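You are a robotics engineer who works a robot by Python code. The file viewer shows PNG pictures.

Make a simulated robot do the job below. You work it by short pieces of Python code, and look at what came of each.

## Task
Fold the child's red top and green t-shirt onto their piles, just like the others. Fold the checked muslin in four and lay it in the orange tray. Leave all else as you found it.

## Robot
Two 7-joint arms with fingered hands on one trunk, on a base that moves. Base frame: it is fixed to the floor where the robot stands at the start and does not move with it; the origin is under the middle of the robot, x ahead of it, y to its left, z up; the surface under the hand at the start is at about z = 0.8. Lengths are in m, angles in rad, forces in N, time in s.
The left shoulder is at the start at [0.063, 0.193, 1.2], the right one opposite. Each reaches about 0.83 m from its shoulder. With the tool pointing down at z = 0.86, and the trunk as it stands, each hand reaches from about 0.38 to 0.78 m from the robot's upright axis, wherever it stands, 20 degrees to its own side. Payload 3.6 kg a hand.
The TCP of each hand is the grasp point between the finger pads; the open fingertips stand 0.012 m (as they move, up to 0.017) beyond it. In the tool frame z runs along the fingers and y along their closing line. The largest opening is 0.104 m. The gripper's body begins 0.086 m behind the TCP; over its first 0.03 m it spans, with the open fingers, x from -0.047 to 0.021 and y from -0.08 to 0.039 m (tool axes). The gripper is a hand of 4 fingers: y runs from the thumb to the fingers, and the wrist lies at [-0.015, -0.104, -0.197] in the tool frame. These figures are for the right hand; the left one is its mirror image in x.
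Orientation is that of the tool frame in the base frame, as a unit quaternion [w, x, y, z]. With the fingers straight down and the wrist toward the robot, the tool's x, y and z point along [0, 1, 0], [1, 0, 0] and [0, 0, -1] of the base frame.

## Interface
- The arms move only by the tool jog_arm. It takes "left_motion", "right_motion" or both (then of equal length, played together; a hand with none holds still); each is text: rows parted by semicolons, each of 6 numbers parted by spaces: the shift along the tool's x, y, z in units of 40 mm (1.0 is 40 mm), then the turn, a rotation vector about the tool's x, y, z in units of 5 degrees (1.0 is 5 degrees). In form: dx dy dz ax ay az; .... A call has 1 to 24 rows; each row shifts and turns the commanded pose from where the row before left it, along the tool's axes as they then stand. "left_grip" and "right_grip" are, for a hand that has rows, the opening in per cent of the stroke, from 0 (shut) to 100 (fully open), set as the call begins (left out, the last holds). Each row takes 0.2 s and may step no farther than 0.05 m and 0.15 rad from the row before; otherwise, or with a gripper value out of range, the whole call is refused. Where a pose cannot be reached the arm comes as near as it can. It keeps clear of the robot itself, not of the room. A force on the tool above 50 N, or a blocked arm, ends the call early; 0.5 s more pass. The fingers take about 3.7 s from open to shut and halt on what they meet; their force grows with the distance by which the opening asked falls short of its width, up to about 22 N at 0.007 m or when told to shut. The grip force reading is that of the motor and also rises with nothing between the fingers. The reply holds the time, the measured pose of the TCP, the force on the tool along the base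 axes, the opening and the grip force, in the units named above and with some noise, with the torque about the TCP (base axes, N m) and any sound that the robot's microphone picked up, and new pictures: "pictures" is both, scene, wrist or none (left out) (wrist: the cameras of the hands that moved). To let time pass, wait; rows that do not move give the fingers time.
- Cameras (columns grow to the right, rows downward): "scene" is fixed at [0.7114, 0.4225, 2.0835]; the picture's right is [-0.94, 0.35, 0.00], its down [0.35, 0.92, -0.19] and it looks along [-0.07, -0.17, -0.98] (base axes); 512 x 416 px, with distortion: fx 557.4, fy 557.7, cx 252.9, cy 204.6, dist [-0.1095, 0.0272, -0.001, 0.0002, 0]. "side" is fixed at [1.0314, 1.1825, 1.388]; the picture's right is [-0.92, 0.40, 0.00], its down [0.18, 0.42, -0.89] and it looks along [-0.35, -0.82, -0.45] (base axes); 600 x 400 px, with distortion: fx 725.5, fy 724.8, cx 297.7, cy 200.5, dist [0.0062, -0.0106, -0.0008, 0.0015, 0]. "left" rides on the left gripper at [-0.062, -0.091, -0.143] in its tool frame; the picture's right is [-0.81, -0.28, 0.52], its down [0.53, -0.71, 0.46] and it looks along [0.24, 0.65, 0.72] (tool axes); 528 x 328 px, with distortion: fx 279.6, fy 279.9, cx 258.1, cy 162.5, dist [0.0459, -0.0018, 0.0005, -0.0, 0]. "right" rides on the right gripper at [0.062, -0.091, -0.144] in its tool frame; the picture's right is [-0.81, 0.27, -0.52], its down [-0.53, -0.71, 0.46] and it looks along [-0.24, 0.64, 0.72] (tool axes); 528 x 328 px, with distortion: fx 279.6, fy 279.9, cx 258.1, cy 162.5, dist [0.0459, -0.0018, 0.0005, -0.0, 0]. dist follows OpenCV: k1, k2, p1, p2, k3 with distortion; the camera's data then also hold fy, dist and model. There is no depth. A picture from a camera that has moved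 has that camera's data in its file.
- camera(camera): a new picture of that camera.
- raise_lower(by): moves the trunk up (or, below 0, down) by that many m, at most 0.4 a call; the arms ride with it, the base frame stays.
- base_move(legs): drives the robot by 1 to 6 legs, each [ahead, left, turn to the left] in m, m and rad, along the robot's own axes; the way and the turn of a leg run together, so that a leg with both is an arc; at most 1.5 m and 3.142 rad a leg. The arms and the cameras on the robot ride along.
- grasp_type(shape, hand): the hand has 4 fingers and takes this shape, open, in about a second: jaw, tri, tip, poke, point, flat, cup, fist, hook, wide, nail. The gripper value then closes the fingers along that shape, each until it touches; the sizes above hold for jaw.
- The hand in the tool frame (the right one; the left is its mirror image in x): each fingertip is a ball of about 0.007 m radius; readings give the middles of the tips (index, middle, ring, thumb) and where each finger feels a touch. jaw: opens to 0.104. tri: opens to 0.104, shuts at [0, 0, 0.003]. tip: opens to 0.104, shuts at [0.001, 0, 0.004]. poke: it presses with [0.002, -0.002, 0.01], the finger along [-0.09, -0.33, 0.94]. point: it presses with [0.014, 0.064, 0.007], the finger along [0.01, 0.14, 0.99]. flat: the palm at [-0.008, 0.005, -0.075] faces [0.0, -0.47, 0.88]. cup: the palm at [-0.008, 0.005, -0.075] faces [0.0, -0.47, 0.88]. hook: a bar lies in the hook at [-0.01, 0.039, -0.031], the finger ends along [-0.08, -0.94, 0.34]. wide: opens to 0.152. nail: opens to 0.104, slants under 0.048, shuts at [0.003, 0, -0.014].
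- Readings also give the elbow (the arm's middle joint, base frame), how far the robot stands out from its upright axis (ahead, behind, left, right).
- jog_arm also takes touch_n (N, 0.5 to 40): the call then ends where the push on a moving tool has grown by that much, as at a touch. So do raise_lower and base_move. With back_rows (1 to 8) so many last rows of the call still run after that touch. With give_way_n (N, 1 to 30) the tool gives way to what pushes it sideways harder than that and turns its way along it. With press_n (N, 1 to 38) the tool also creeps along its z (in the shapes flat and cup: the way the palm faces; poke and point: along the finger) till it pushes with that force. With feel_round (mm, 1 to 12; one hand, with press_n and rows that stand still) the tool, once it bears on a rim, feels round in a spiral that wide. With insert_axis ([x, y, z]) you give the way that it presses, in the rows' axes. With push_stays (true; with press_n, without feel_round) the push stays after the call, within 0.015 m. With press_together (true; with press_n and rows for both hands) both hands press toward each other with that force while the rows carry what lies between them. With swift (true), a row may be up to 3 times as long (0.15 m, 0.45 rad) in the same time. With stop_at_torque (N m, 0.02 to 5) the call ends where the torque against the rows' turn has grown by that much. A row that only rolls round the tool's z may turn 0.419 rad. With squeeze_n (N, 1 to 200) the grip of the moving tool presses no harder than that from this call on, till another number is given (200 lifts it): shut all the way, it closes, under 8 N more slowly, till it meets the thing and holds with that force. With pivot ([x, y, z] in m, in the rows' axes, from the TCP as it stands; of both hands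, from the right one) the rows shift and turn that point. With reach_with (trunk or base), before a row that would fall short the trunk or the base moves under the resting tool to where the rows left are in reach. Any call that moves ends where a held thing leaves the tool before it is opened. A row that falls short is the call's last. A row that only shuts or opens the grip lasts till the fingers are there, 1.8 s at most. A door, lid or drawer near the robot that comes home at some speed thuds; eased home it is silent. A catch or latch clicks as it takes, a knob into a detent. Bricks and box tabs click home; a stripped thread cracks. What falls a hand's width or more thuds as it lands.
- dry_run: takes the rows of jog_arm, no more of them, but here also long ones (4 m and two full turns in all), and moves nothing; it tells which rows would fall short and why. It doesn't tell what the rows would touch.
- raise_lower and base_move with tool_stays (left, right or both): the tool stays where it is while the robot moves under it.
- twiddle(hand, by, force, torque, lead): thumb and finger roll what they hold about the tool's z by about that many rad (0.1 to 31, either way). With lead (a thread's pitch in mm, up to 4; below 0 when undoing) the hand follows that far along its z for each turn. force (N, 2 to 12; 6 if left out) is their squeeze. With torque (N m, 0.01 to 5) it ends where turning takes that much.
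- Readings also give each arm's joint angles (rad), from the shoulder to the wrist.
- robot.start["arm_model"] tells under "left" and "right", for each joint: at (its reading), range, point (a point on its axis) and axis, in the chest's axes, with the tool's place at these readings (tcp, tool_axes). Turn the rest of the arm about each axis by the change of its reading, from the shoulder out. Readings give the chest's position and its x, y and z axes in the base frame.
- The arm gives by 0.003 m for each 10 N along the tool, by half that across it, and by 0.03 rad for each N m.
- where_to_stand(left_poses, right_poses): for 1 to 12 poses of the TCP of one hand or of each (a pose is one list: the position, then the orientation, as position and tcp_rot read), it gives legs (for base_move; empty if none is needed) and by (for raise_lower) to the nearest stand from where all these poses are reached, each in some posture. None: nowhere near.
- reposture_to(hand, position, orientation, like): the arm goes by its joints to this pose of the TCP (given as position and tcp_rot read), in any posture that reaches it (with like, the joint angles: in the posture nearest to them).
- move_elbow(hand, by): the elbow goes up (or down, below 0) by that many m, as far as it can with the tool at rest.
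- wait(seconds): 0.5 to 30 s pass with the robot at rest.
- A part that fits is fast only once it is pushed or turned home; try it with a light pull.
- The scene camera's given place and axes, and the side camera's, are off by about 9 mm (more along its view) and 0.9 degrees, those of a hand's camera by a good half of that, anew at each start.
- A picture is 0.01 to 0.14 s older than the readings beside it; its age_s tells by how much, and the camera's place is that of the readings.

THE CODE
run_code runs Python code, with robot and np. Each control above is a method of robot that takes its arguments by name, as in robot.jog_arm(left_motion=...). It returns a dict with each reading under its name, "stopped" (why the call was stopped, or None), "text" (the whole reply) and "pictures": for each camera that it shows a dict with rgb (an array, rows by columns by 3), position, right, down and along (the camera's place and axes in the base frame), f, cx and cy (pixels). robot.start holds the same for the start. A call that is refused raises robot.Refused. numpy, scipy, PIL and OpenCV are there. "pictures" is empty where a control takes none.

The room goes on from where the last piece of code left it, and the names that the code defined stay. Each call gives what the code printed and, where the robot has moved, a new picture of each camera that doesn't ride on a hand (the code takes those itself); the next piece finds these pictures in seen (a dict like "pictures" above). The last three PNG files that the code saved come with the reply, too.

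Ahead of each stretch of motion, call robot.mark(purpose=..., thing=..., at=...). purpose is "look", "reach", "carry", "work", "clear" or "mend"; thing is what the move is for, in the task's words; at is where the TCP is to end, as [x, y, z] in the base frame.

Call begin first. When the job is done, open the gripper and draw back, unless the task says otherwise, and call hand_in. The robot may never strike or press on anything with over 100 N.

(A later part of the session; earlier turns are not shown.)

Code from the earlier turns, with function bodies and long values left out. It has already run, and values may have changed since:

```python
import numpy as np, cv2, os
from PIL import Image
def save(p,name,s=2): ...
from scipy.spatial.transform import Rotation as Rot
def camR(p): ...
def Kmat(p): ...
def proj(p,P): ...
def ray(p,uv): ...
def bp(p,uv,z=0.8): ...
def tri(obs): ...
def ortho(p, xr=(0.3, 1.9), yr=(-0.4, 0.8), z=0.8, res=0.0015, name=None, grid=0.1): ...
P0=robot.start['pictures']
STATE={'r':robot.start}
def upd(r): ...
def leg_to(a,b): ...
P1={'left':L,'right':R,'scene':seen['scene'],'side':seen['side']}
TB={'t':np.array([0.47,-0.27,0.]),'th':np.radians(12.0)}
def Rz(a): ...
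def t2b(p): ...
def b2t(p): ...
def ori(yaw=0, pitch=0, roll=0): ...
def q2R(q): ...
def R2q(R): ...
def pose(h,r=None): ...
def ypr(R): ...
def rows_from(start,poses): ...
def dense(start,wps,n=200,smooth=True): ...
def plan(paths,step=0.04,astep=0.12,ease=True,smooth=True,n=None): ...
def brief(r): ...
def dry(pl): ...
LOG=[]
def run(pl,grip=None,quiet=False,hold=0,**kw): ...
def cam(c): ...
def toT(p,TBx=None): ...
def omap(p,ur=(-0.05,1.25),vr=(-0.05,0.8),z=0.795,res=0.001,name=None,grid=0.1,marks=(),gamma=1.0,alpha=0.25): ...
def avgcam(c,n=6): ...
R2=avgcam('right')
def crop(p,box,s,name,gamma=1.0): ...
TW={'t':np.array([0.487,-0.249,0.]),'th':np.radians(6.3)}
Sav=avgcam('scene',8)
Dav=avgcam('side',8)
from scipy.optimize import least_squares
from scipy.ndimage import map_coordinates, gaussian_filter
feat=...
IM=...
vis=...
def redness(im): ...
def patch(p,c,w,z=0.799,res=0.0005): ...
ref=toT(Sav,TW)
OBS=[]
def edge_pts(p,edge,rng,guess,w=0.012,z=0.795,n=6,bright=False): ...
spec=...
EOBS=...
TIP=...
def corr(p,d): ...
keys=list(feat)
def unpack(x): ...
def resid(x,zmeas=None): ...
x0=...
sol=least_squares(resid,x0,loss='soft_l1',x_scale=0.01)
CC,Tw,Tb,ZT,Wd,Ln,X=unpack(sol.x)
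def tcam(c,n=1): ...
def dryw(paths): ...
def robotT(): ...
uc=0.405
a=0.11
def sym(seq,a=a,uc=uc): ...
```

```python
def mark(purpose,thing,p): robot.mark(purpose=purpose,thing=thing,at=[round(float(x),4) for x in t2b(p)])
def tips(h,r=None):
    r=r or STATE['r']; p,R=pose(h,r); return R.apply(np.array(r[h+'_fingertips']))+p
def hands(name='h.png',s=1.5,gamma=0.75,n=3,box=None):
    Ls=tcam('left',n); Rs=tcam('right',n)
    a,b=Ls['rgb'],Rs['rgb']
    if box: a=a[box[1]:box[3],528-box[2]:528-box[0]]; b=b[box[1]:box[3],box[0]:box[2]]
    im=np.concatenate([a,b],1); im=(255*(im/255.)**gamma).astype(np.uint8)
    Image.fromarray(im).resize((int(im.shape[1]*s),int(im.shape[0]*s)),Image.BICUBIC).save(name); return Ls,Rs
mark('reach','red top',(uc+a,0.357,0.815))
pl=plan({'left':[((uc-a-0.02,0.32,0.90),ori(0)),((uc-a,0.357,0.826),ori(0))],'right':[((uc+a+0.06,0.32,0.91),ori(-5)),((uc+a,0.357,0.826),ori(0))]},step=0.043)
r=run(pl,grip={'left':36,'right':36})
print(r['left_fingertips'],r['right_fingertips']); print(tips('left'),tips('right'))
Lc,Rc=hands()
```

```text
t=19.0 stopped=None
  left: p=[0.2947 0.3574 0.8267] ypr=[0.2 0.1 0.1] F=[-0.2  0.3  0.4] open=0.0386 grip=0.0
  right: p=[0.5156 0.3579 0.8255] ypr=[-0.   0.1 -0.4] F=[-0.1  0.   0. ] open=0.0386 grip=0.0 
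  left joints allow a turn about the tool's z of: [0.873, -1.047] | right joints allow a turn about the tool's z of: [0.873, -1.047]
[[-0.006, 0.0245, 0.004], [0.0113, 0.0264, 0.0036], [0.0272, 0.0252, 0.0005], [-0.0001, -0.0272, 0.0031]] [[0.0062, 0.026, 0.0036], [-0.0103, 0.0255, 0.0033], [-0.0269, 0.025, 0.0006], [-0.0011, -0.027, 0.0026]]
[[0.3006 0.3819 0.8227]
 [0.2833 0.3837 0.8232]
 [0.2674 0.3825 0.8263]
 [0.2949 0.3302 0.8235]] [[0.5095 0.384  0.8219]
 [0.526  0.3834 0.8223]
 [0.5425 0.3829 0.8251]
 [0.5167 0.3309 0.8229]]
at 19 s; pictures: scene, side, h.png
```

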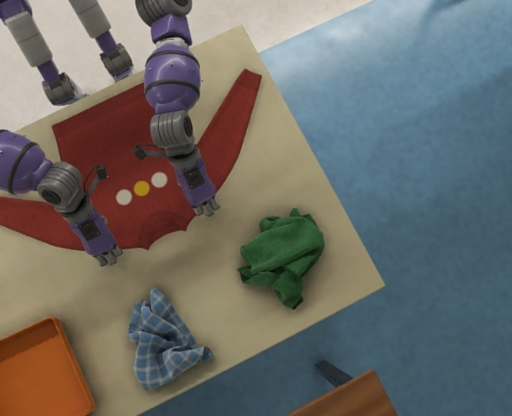

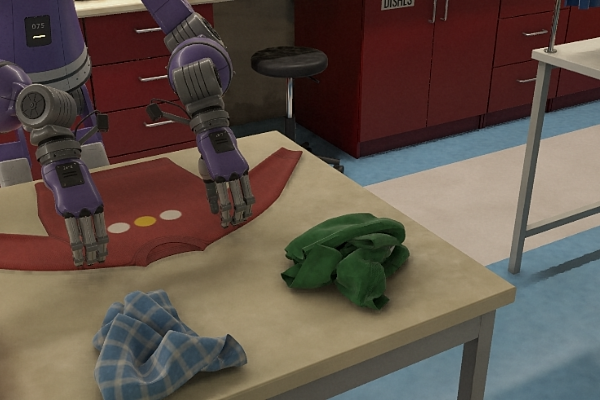

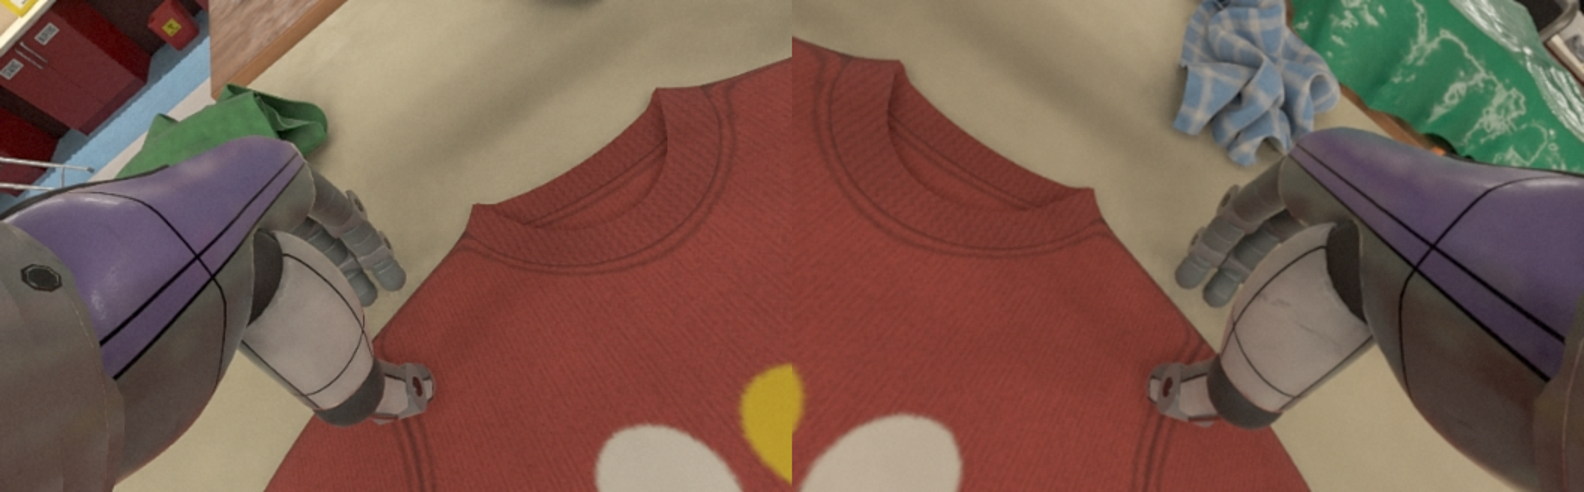

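```python
Z='0 0 0 0 0 0'
def still(hs,n,grip=None,quiet=False,**kw):
    a={h+'_motion':'; '.join([Z]*n) for h in hs}
    if grip is not None:
        for h in hs: a[h+'_grip']=grip[h] if isinstance(grip,dict) else grip
    r=upd(robot.jog_arm(**a,**kw)); LOG.append(r['text'])
    if not quiet: brief(r)
    return r
B2=('left','right')
rows='0 0 0.2 0 0 0; 0 0 0.05 0 0 0; '+'; '.join([Z]*4)
r=upd(robot.jog_arm(left_motion=rows,right_motion=rows,press_n=7,push_stays=True)); brief(r); print(r['text'])
print(tips('left'),tips('right'))
```

```text
t=20.7 stopped=None
  left: p=[0.2955 0.3574 0.8123] ypr=[ 0.2  0.1 -0. ] F=[-0.7 -0.3  7.9] open=0.0375 grip=0.0
  right: p=[0.5149 0.3583 0.8135] ypr=[ 0.1 -0.1  0. ] F=[-0.1 -0.5  8. ] open=0.0373 grip=0.0 
  left joints allow a turn about the tool's z of: [0.873, -0.873] | right joints allow a turn about the tool's z of: [0.873, -0.873]
time: 20.7
left_position: [0.6847, 0.149, 0.8123]
left_tcp_rot: [0.0, -0.11, 0.994, 0.001]
left_contact_force: [-0.6, -0.4, 7.9]
left_mean force: [-0.28, -0.21, 6.82]
left_still pressing with: 7
left_ft_torque: [-0.25, -0.02, -0.02]
left_opening: 0.0375
left_grip_force: 0.0
left_shape: jaw
left_fingertips: [[-0.0066, 0.0273, 0.0045], [0.0113, 0.0264, 0.0036], [0.0272, 0.0252, 0.0005], [0.0017, -0.0259, 0.003]]
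left_joint angles: [1.302, 0.216, -0.719, 1.0, 0.365, -1.044, 0.485]
left_elbow: [0.654, -0.242, 1.015]
right_position: [0.8988, 0.1971, 0.8135]
right_tcp_rot: [0.0, -0.109, 0.994, -0.001]
right_contact_force: [0.0, -0.5, 8.0]
right_mean force: [-0.1, -0.46, 7.92]
right_still pressing with: 7
right_ft_torque: [-0.24, -0.06, -0.02]
right_opening: 0.0373
right_grip_force: 0.0
right_shape: jaw
right_fingertips: [[0.0062, 0.026, 0.0036], [-0.0103, 0.0255, 0.0033], [-0.0269, 0.025, 0.0006], [-0.0011, -0.027, 0.0026]]
right_joint angles: [1.513, 0.33, -1.262, 1.028, 0.623, -0.965, 0.86]
right_elbow: [1.141, -0.097, 1.062]
left joints allow a turn about the tool's z of: [0.873, -0.873]
right joints allow a turn about the tool's z of: [0.873, -0.873]
trunk travel left (down, up): [-0.432, 0.104]
robot x, y, heading: [0.9585, -0.4893, 1.817]
stands out: [0.75, 0.26, 0.32, 0.34]
chest position: [0.9518, -0.4438, 1.2086]
chest axes: [[-0.2183, 0.8775, -0.427], [-0.9704, -0.2415, -0.0001], [-0.1032, 0.4144, 0.9042]]
[[0.302  0.3847 0.8079]
 [0.2841 0.3838 0.8087]
 [0.2682 0.3825 0.8118]
 [0.2939 0.3315 0.8092]] [[0.5087 0.3843 0.8098]
 [0.5252 0.3838 0.8101]
 [0.5418 0.3834 0.8128]
 [0.516  0.3313 0.811 ]]
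at 21 s; pictures: scene, side
```

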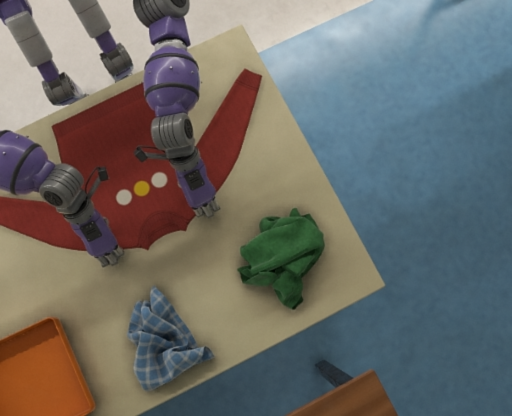

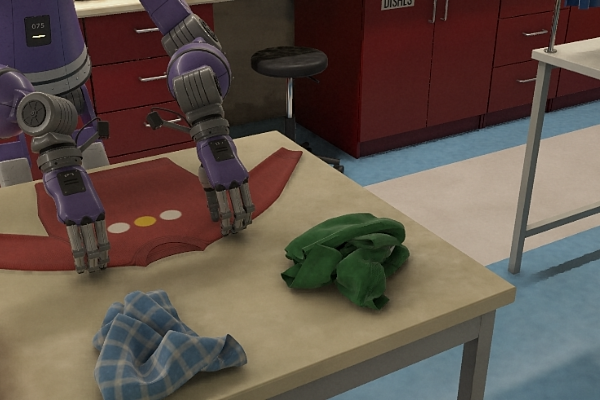

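```python
r=still(B2,9,grip=0,press_n=7); print(r['left_ft_torque'],r['right_ft_torque'],r['left_fingertips'],r['right_fingertips'])
print([l for l in r['text'].split('\n') if 'touch' in l or 'feel' in l])
Lc,Rc=hands(box=(170,100,400,328),s=3.2)
```

```text
t=24.8 stopped=None
  left: p=[0.2965 0.3573 0.8126] ypr=[ 0.1  0.5 -0. ] F=[ 1.5 -0.7  7.6] open=0.0 grip=21.5
  right: p=[0.5153 0.3579 0.8137] ypr=[ 0.1  0.3 -0. ] F=[-0.   0.4  7.1] open=0.0 grip=21.5 
  left joints allow a turn about the tool's z of: [0.873, -0.873] | right joints allow a turn about the tool's z of: [0.873, -0.873]
[-0.04, -0.02, 0.01] [-0.11, -0.01, 0.01] [[-0.006, 0.0027, 0.0033], [0.0129, 0.0018, 0.0031], [0.0269, 0.0002, 0.0011], [0.0025, -0.007, 0.0029]] [[0.0073, 0.0037, 0.0041], [-0.0112, -0.0003, 0.0041], [-0.0278, -0.0013, 0.0007], [0.0002, -0.0101, 0.002]]
[]
at 25 s; pictures: scene, side, h.png
```

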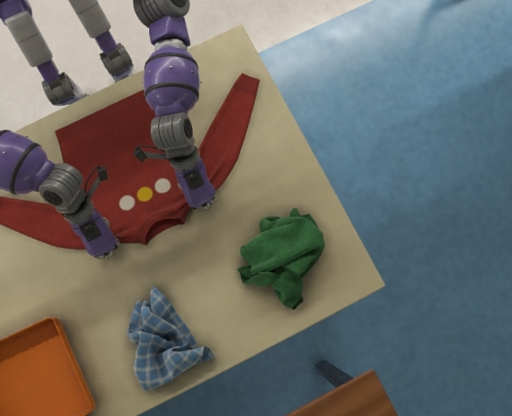

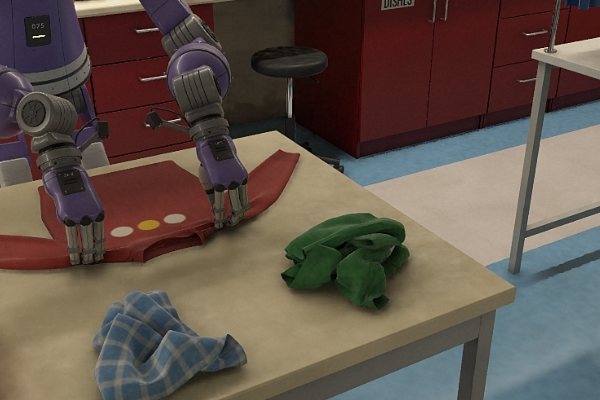

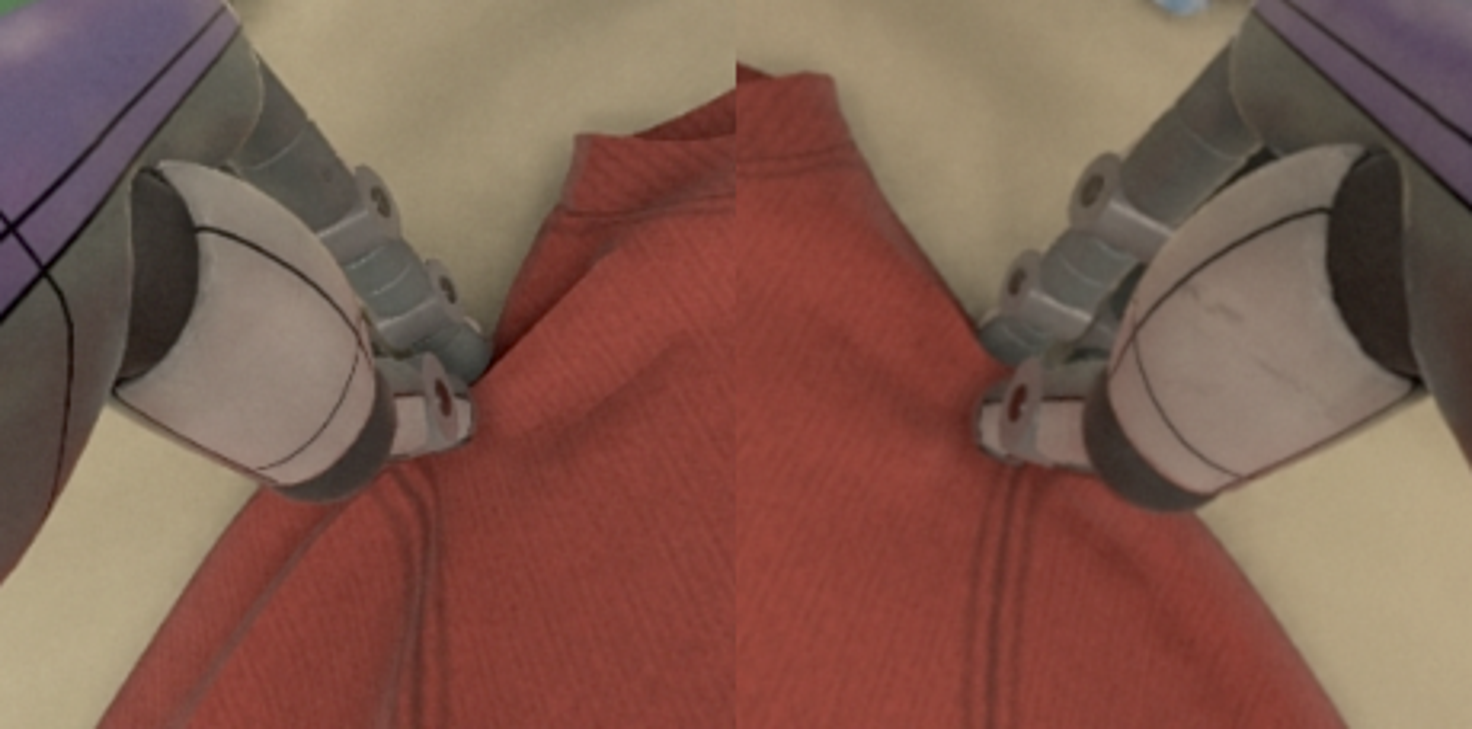

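```python
mark('work','red top',(uc+a,0.06,0.82))
pl=plan(sym([(0.352,0.89,4,0)]),step=0.02)
r=run(pl)
Lc,Rc=hands()
```

```text
t=26.3 stopped=None
  left: p=[0.293  0.3521 0.8861] ypr=[0.1 3.4 0.2] F=[-0.  -0.1  0. ] open=0.0 grip=10.7
  right: p=[0.5161 0.3522 0.8859] ypr=[-0.4  3.7 -0.3] F=[-0.1 -0.1 -0.2] open=0.0 grip=21.6 
  left joints allow a turn about the tool's z of: [1.222, -1.222] | right joints allow a turn about the tool's z of: [1.222, -1.396]
at 26 s; pictures: scene, side, h.png
```

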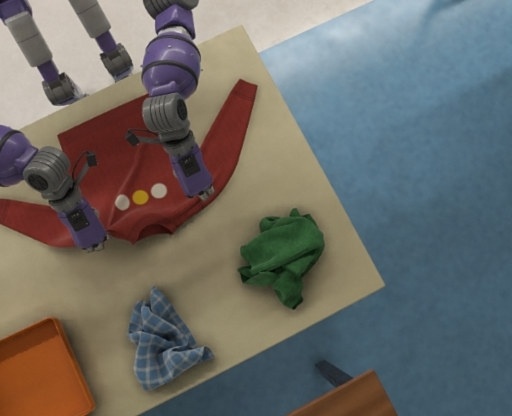

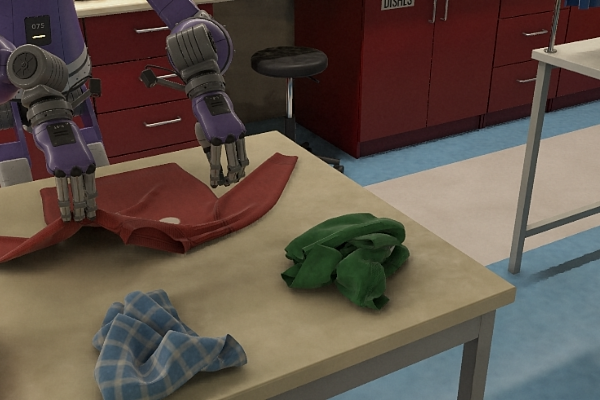

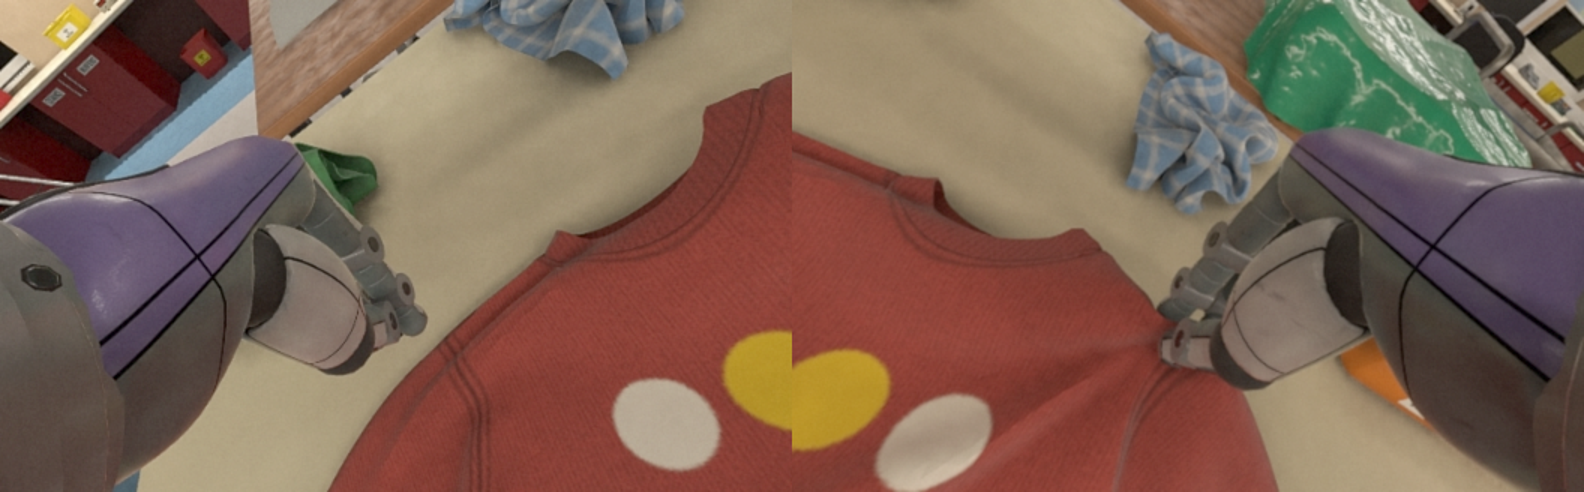

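```python
print(r['left_fingertips'],r['right_fingertips']); print(r['text'])
omap(Lc,ur=(0.1,0.5),vr=(0.15,0.5),z=0.806,res=0.0006,grid=0.05,name='a.png',gamma=0.7)
crop(Rc,(200,170,330,280),6,'b.png',0.6); crop(Lc,(198,170,328,280),6,'c.png',0.6)
```

```text
[[-0.0079, -0.0024, 0.0027], [0.0119, 0.0023, 0.0035], [0.0274, 0.0044, 0.0013], [0.0005, 0.0031, 0.0]] [[0.0073, 0.0037, 0.0041], [-0.0112, -0.0003, 0.0041], [-0.0278, -0.0013, 0.0007], [0.0002, -0.0101, 0.002]]
time: 26.3
left_position: [0.6834, 0.1433, 0.8861]
left_tcp_rot: [-0.005, -0.109, 0.994, 0.029]
left_contact_force: [0.0, -0.1, 0.0]
left_ft_torque: [0.02, 0.0, -0.01]
left_opening: 0.0
left_grip_force: 10.7
left_shape: jaw
left_fingertips: [[-0.0079, -0.0024, 0.0027], [0.0119, 0.0023, 0.0035], [0.0274, 0.0044, 0.0013], [0.0005, 0.0031, 0.0]]
left_joint angles: [1.307, 0.29, -0.679, 1.272, 0.358, -1.229, 0.522]
left_elbow: [0.631, -0.25, 1.02]
right_position: [0.9013, 0.1914, 0.8859]
right_tcp_rot: [-0.001, -0.105, 0.994, 0.032]
right_contact_force: [-0.1, -0.1, -0.2]
right_ft_torque: [-0.01, 0.01, -0.01]
right_opening: 0.0
right_grip_force: 21.6
right_shape: jaw
right_fingertips: [[0.0073, 0.0037, 0.0041], [-0.0112, -0.0003, 0.0041], [-0.0278, -0.0013, 0.0007], [0.0002, -0.0101, 0.002]]
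right_joint angles: [1.559, 0.435, -1.21, 1.299, 0.583, -1.138, 0.929]
right_elbow: [1.172, -0.091, 1.08]
left joints allow a turn about the tool's z of: [1.222, -1.222]
right joints allow a turn about the tool's z of: [1.222, -1.396]
trunk travel left (down, up): [-0.432, 0.104]
robot x, y, heading: [0.9585, -0.4893, 1.817]
stands out: [0.72, 0.26, 0.34, 0.38]
chest position: [0.9515, -0.4423, 1.2085]
chest axes: [[-0.2182, 0.8769, -0.4282], [-0.9704, -0.2414, 0.0], [-0.1034, 0.4156, 0.9037]]
at 26 s; pictures: a.png, b.png, c.png
```

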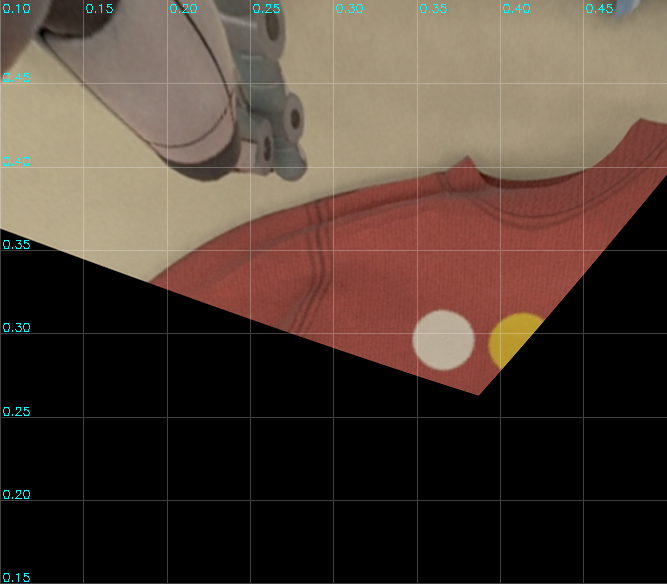

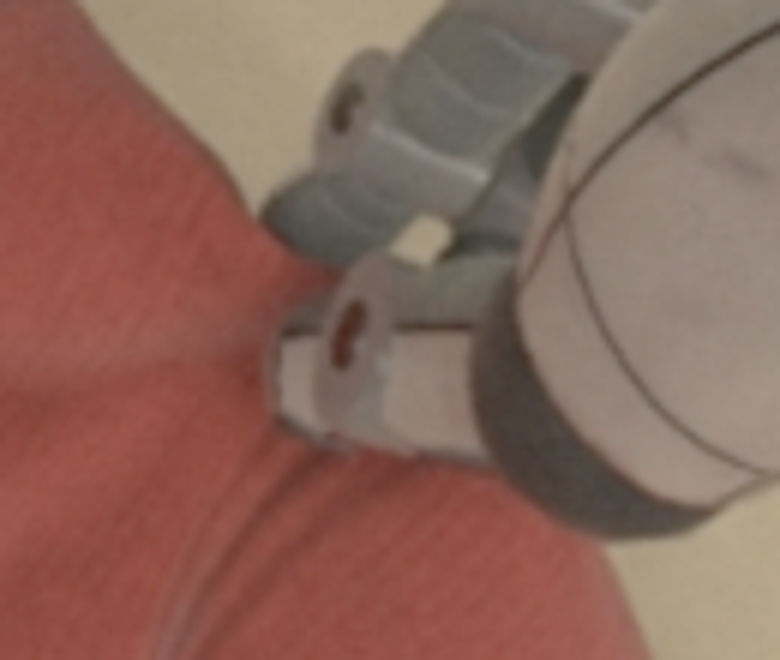

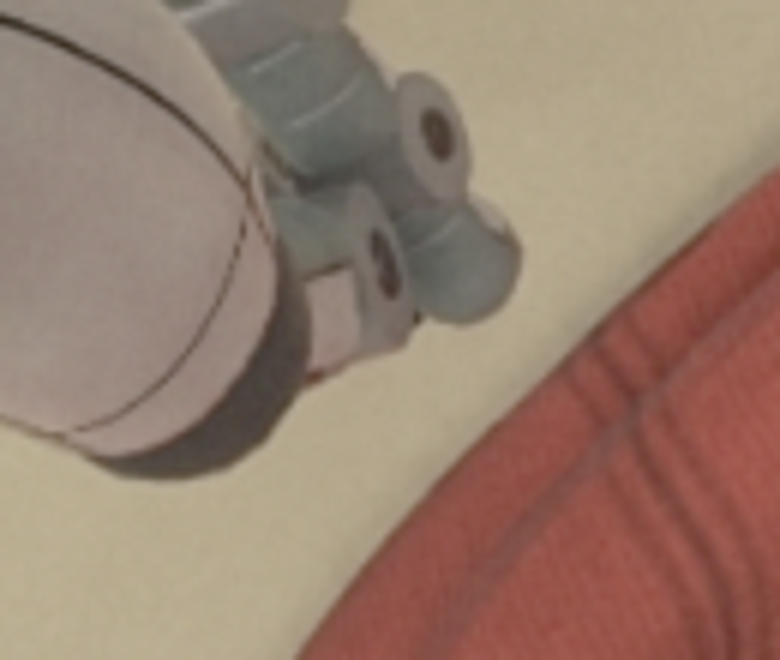

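```python
def press(hs,n=7,rows=5,dz=0.0,quiet=True):
    m='; '.join(([f'0 0 {dz/0.04:.3f} 0 0 0'] if dz else [])+[Z]*rows)
    r=upd(robot.jog_arm(**{h+'_motion':m for h in hs},press_n=n,push_stays=True)); LOG.append(r['text'])
    for h in hs:
        F=np.array(r[h+'_contact_force']); T=np.array(r[h+'_ft_torque']); Rb=q2R(r[h+'_tcp_rot'])
        Ft=Rb.inv().apply(F); Tt=Rb.inv().apply(T); cop=np.cross(Ft,Tt)/max(Ft@Ft,1e-6)
        print('press',h,'z',round(pose(h)[0][2],4),'F',F,'centre of load (tool)',np.round(cop,3),r['stopped'])
    return r
def shut(hs,n=7,rows=8,sq=12,grip=0):
    r=still(hs,rows,grip=grip,press_n=n,squeeze_n=sq,quiet=True)
    for h in hs: print('shut',h,'p',np.round(pose(h)[0],4),'open',r[h+'_opening'],'grip',r[h+'_grip_force'],'F',r[h+'_contact_force'],'tips',r[h+'_fingertips'],r['stopped'])
    return r
mark('mend','red top',(0.308,0.341,0.813))
pl=plan({'left':[((0.305,0.343,0.85),ori(0,0)),((0.308,0.341,0.822),ori(0,0))]},n=8)
r=run(pl,grip={'left':46})
r=press(['left'],8,dz=0.005)
print(r['left_opening'],tips('left'))
La=tcam('left',2)
r=shut(['left'],8,rows=9,sq=12)
Lc=tcam('left',3)
crop(np.concatenate([La['rgb'][100:328,130:360],Lc['rgb'][100:328,130:360]],1),(0,0,460,228),3.2,'a.png',0.7)
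```

```text
t=28.6 stopped=None
  left: p=[0.3082 0.3419 0.8213] ypr=[ 0.1  0.5 -0. ] F=[-0.1 -0.1  0.2] open=0.0475 grip=0.0
  right: p=[0.516  0.3522 0.8856] ypr=[-0.4  3.5 -0.3] F=[-0.  -0.1 -0.3] open=0.0 grip=22.0 
  left joints allow a turn about the tool's z of: [1.047, -1.047]
press left z 0.8123 F [-0.9 -0.3  7.9] centre of load (tool) [ 0.003 -0.02   0.   ] None
0.0483 [[0.3152 0.374  0.8087]
 [0.2969 0.3739 0.8085]
 [0.2807 0.3748 0.8121]
 [0.3093 0.3112 0.8086]]
shut left p [0.3097 0.3424 0.8129] open 0.0 grip 12.6 F [0.2, -0.6, 8.1] tips [[-0.0056, 0.001, 0.0035], [0.0109, 0.0031, 0.0047], [0.0282, -0.0001, 0.0004], [0.0013, -0.013, 0.0032]] None
at 34 s; pictures: scene, side, a.png
```

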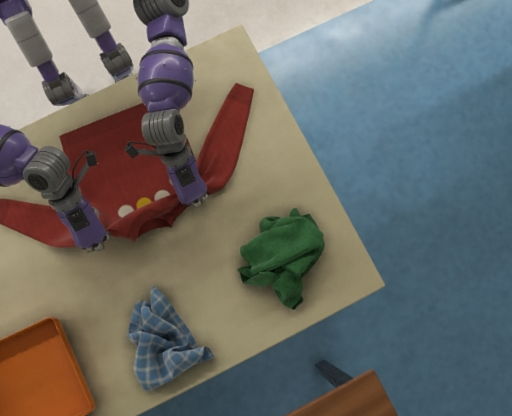

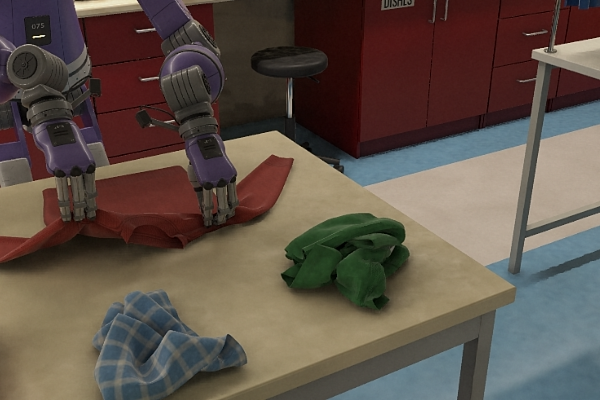

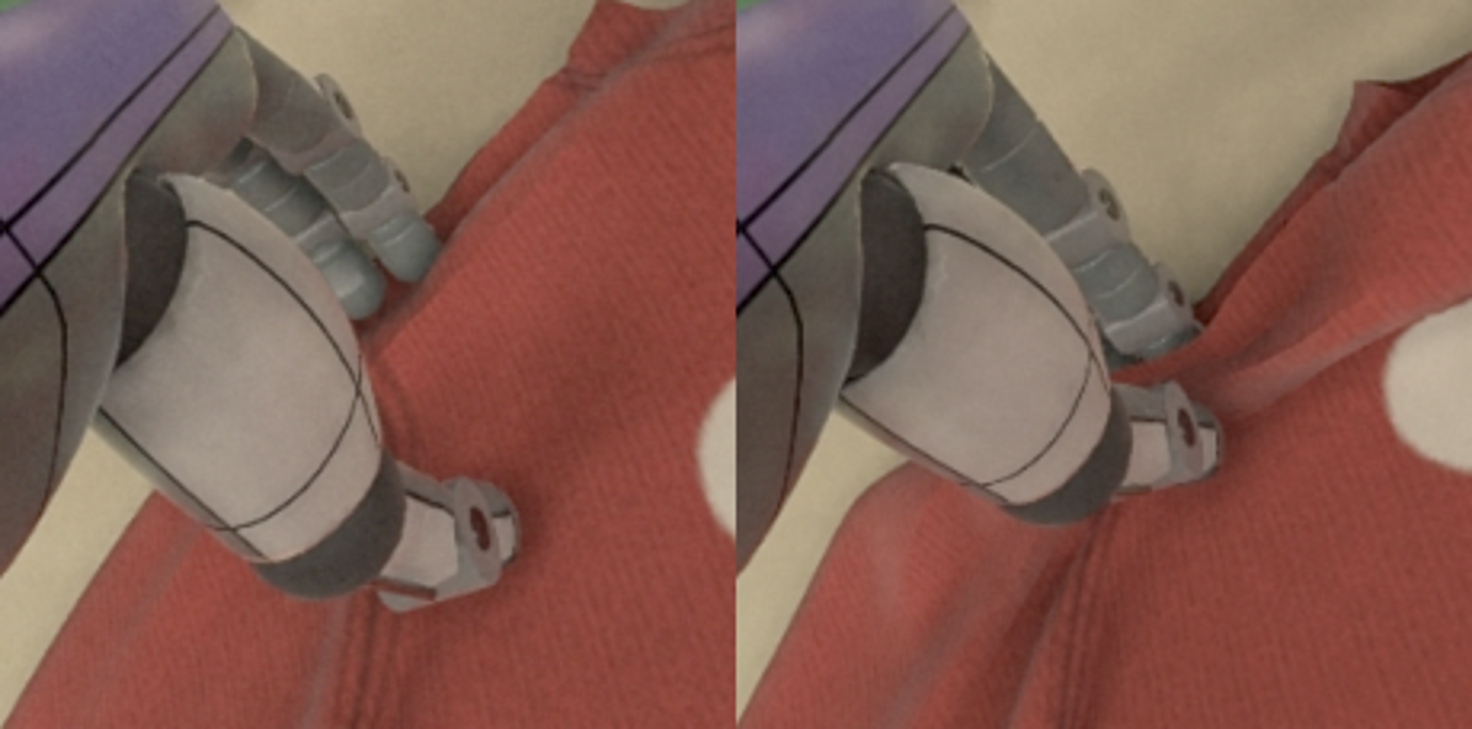

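```python
mark('work','red top',(uc+a,0.06,0.82))
pl=plan({'left':[((0.303,0.345,0.92),ori(0,6))],'right':[((0.516,0.35,0.92),ori(0,6))]},step=0.02)
r=run(pl); print(r['left_fingertips'],r['right_fingertips'])
Lc,Rc=hands()
```

```text
t=36.2 stopped=None
  left: p=[0.3014 0.3446 0.9152] ypr=[-0.5  5.5 -0. ] F=[-0.  -0.1 -0.5] open=0.0 grip=12.1
  right: p=[0.5154 0.3505 0.9199] ypr=[0.2 5.7 0.2] F=[-0.3 -0.  -0.3] open=0.0 grip=21.8 
  left joints allow a turn about the tool's z of: [1.396, -1.396] | right joints allow a turn about the tool's z of: [1.396, -1.396]
[[-0.0058, 0.0032, 0.0043], [0.0109, 0.0031, 0.0047], [0.0282, -0.0001, 0.0004], [0.0015, -0.0126, 0.0036]] [[0.0073, 0.0037, 0.0041], [-0.0112, -0.0003, 0.0041], [-0.0278, -0.0013, 0.0007], [0.0002, -0.0101, 0.002]]
at 36 s; pictures: scene, side, h.png
```

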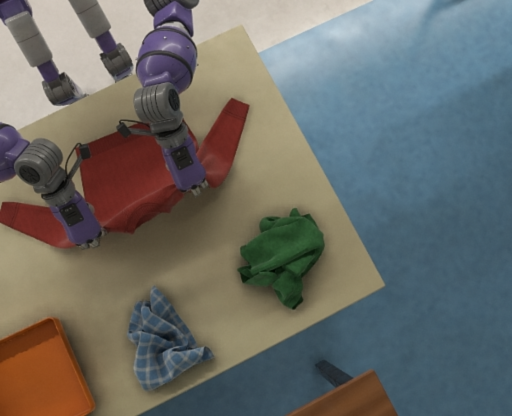

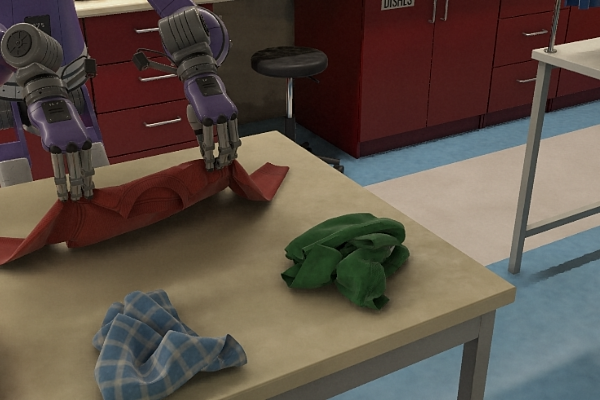

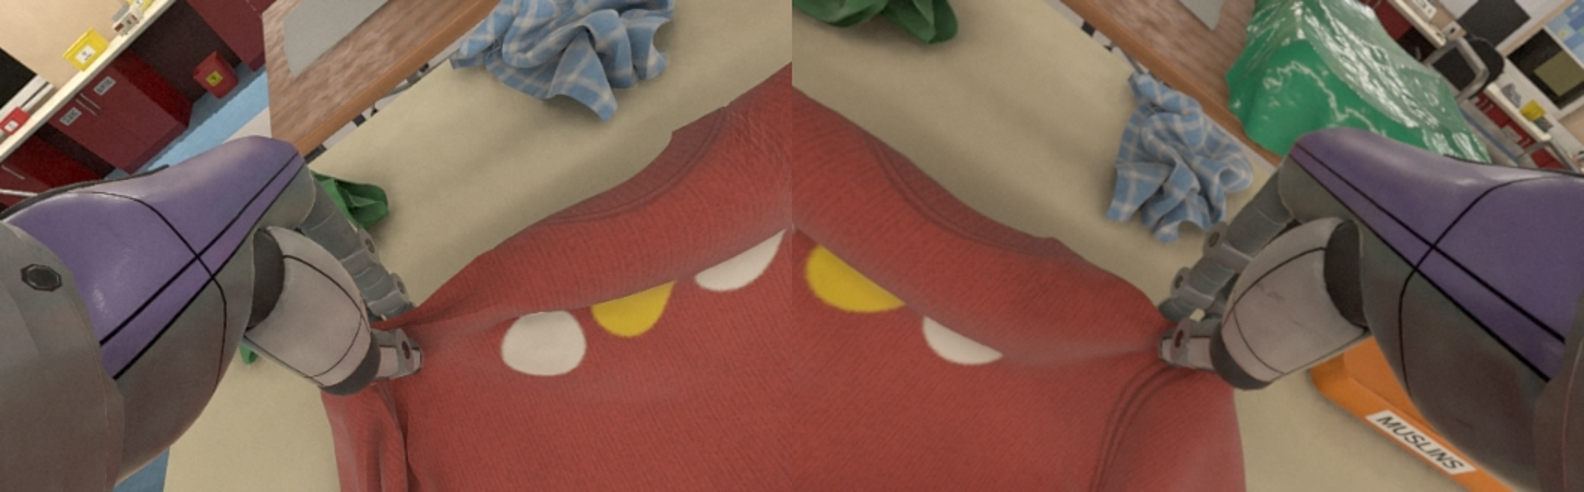

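```python
a=0.109
pl=plan(sym([(0.37,1.05,15,0),(0.43,1.18,28,0)],a=a,uc=0.408),step=0.028)
r=run(pl,hold=2)
Lc,Rc=hands()
```

```text
t=39.8 stopped=None
  left: p=[0.299  0.4301 1.1805] ypr=[ 0.3 28.2 -0.1] F=[-0.1 -0.4 -0.9] open=0.0 grip=12.3
  right: p=[0.5176 0.4287 1.1807] ypr=[-0.1 28.3  0.3] F=[-0.2 -0.5 -0.7] open=0.0 grip=22.3 
  left joints allow a turn about the tool's z of: [1.222, -1.222] | right joints allow a turn about the tool's z of: [1.222, -1.222]
at 40 s; pictures: scene, side, h.png
```

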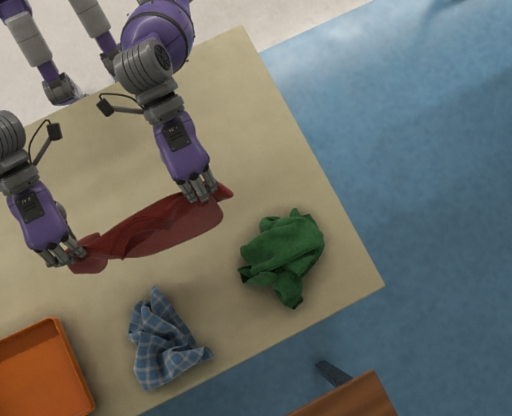

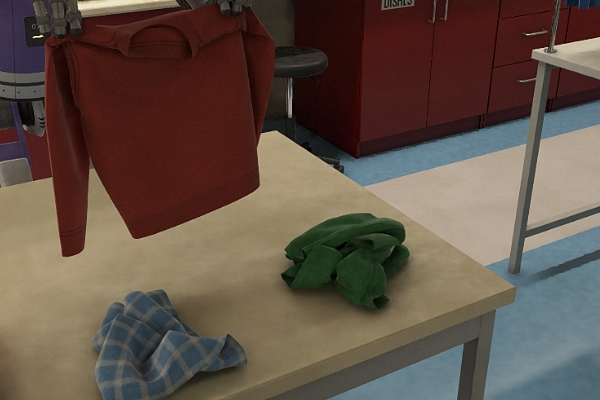

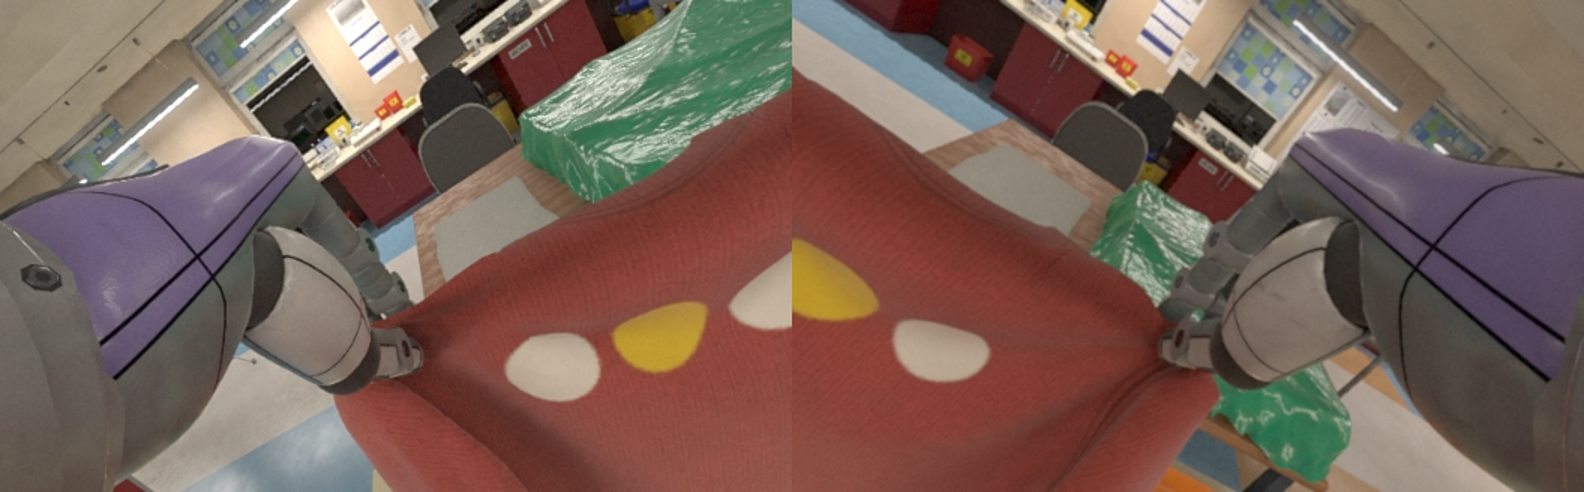

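```python
Sc=tcam('scene',4); Dc=tcam('side',4)
def bpv(p,uv,v): d=ray(p,uv); return p['position']+d*(v-p['position'][1])/d[1]
crop(Dc,(20,0,300,280),3.5,'a.png',0.6); crop(Sc,(40,160,260,300),5,'b.png',0.6)
for n,uv in dict(hemR=(135,238),hemL=(259,188),cuffR=(72,255),collar=(165,57),shL=(274,42)).items():
    print(n,[np.round(bpv(Dc,uv,v),3) for v in(0.41,0.44,0.47)])
print(tri([(Dc,(259,188)),(Sc,(222,220))]))
```

```text
hemR [array([0.462, 0.41 , 0.854]), array([0.47 , 0.44 , 0.871]), array([0.479, 0.47 , 0.889])]
hemL [array([0.252, 0.41 , 0.886]), array([0.267, 0.44 , 0.902]), array([0.282, 0.47 , 0.918])]
cuffR [array([0.556, 0.41 , 0.853]), array([0.562, 0.44 , 0.87 ]), array([0.567, 0.47 , 0.888])]
collar [array([0.39 , 0.41 , 1.121]), array([0.401, 0.44 , 1.13 ]), array([0.411, 0.47 , 1.138])]
shL [array([0.22 , 0.41 , 1.119]), array([0.236, 0.44 , 1.128]), array([0.252, 0.47 , 1.137])]
(array([0.2703, 0.4454, 0.9054]), [np.float64(0.0008610379978030173), np.float64(0.0008610379978030112)])
at 42 s; pictures: a.png, b.png
```

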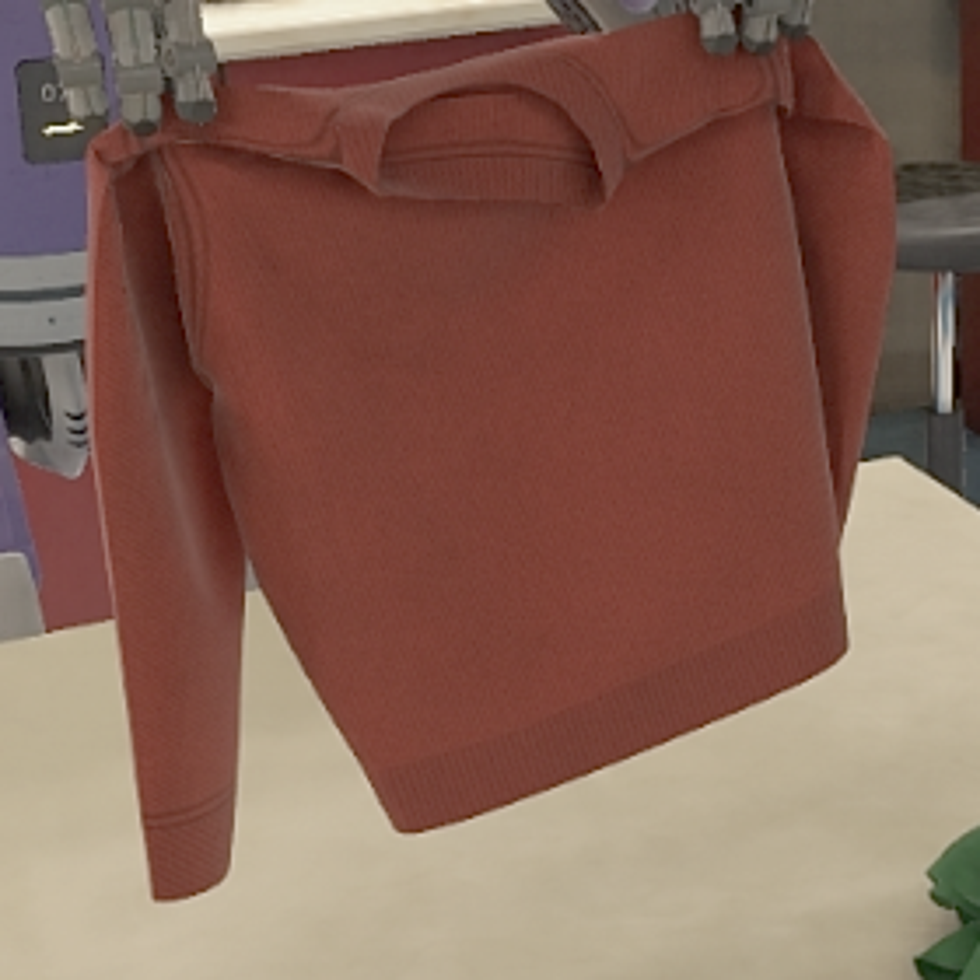

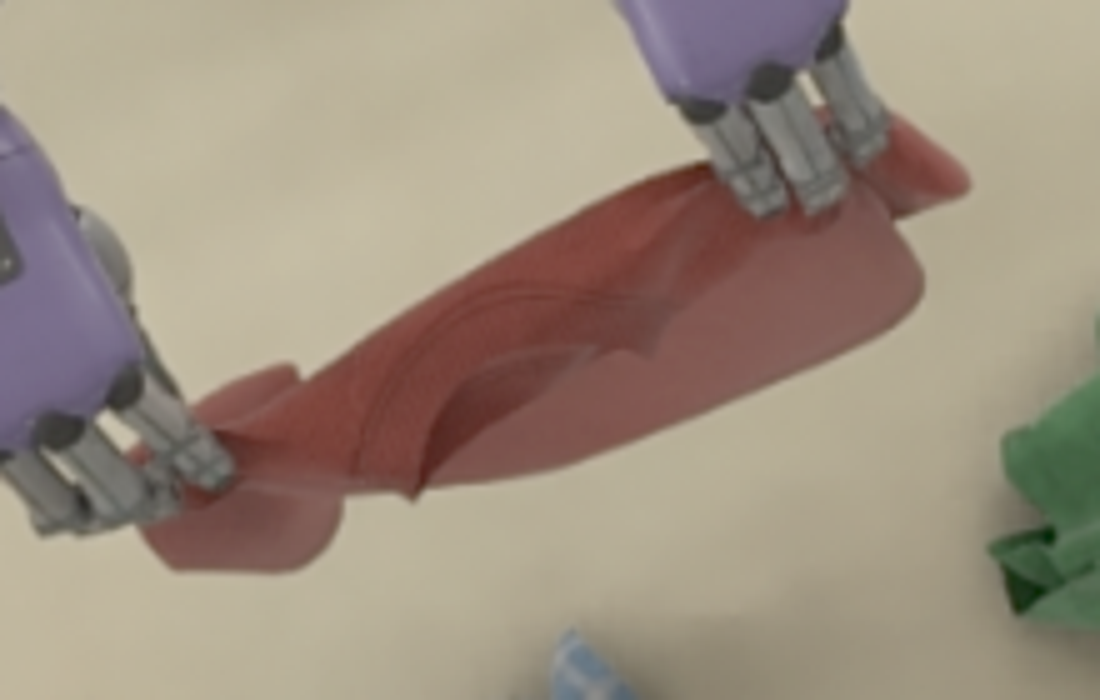

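```python
seq=[(0.455,1.125,28,0.0),(0.40,1.06,28,0.004),(0.28,0.945,30,0.01),(0.17,0.85,33,0.012),(0.115,0.83,35,0.012)]
paths={'left':[((0.299+du,v+0.007,z-0.005*(z>0.86)),ori(0,p)) for v,z,p,du in seq],'right':[((0.518+du,v-0.007,z+0.005*(z>0.86)),ori(0,p)) for v,z,p,du in seq]}
mark('work','red top',paths['right'][-1][0])
pl=plan(paths,step=0.026); print(len(pl['left']))
r=run(pl)
Lc,Rc=hands()
omap(tcam('scene',3),ur=(0.1,0.75),vr=(-0.02,0.55),z=0.806,res=0.0008,name='a.png',grid=0.05,gamma=0.7,alpha=0.15);
```

```text
22
t=47.2 stopped=None
  left: p=[0.3113 0.1214 0.8303] ypr=[-0.1 34.9 -0.1] F=[ 0.1 -0.4 -0.7] open=0.0 grip=11.9
  right: p=[0.5312 0.1079 0.8297] ypr=[ 0.  34.9 -0.2] F=[-0.1 -0.4 -0.5] open=0.0 grip=21.9 
  left joints allow a turn about the tool's z of: [5.411, -0.873] | right joints allow a turn about the tool's z of: [2.094, -2.094]
at 48 s; pictures: scene, side, h.png, a.png
```

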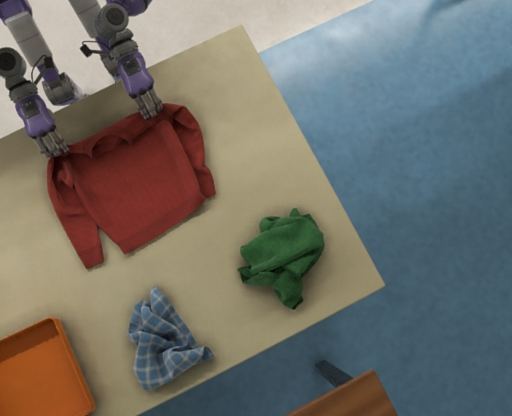

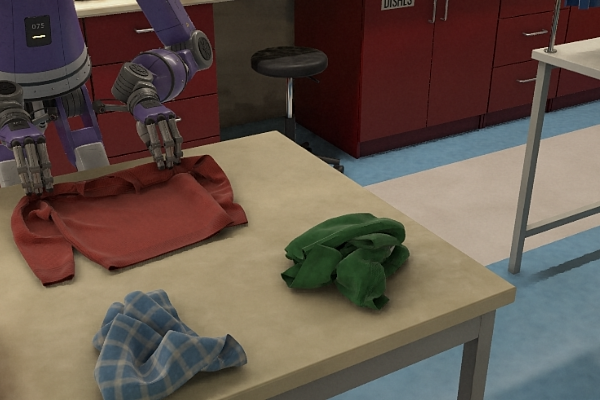

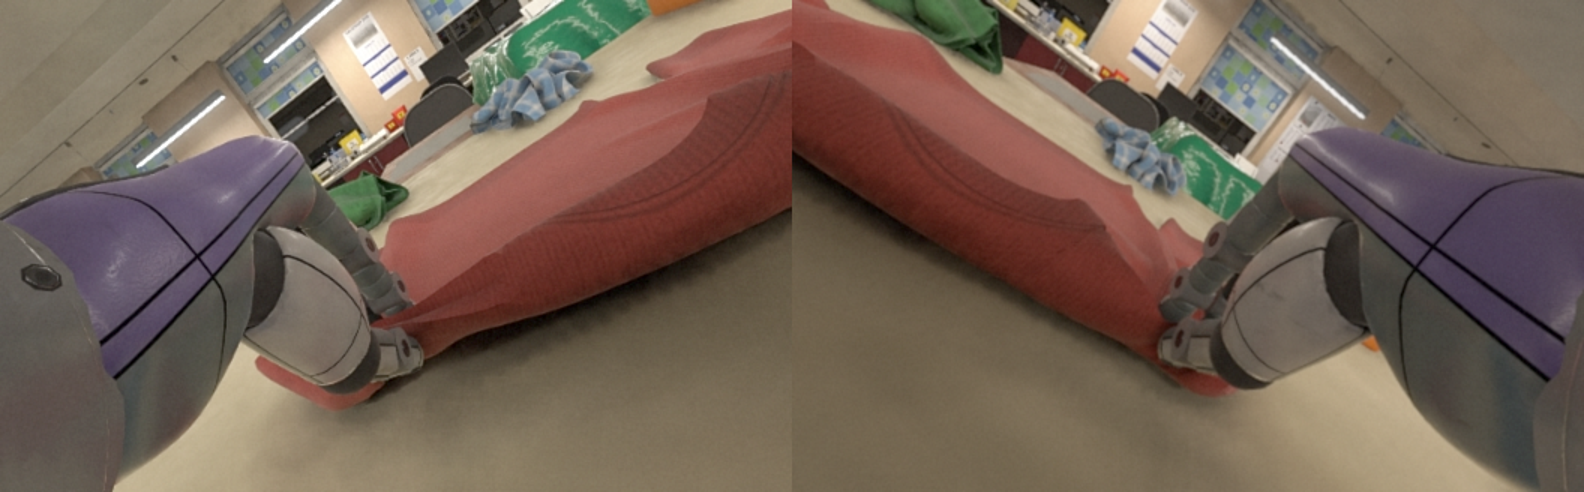

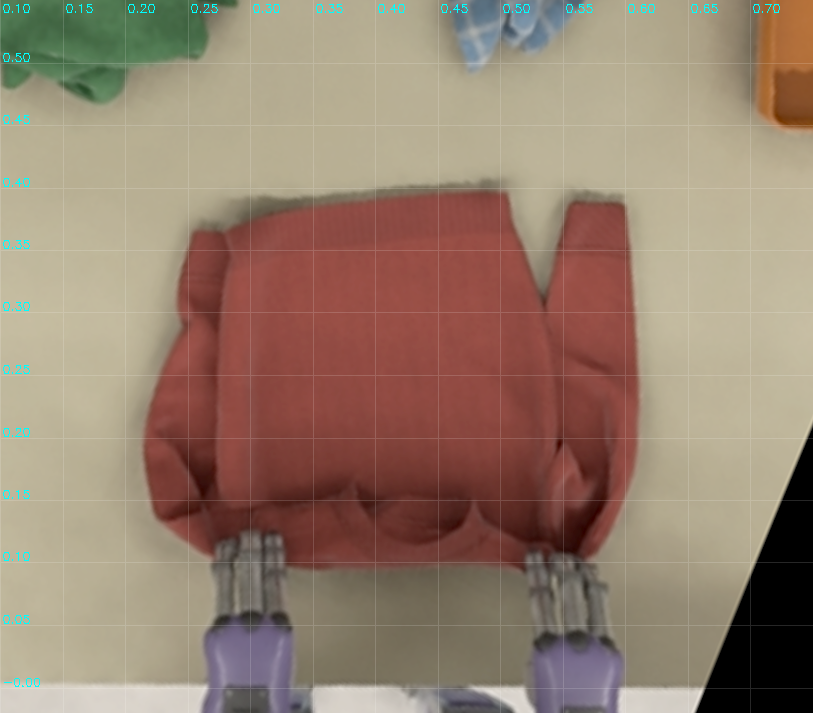

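```python
mark('clear','red top',(0.53,0.085,0.88))
r=still(B2,4,grip=30,quiet=True)
pl=plan({'left':[((0.311,0.10,0.885),ori(0,20))],'right':[((0.531,0.087,0.885),ori(0,20))]},step=0.02)
r=run(pl)
Lc,Rc=hands()
def top(ur=(0.1,0.75),vr=(-0.02,0.55),z=0.808,res=0.0007,name='a.png',marks=(),gamma=0.7,n=4):
    global Sc; Sc=tcam('scene',n); return omap(Sc,ur=ur,vr=vr,z=z,res=res,name=name,grid=0.05,gamma=gamma,alpha=0.15,marks=marks)
top(); Dc=tcam('side',4); crop(Dc,(0,130,280,300),4,'b.png',0.6)
```

```text
t=50.2 stopped=None
  left: p=[0.311  0.0994 0.8845] ypr=[ 0.1 20.1  0.1] F=[ 0.   0.  -0.5] open=0.0316 grip=0.1
  right: p=[0.5306 0.087  0.8853] ypr=[ 0.1 20.1 -0.1] F=[ 0.4  0.  -0.4] open=0.0313 grip=0.0 
  left joints allow a turn about the tool's z of: [5.411, -1.571] | right joints allow a turn about the tool's z of: [1.396, -5.585]
at 50 s; pictures: scene, side, h.png, a.png, b.png
```

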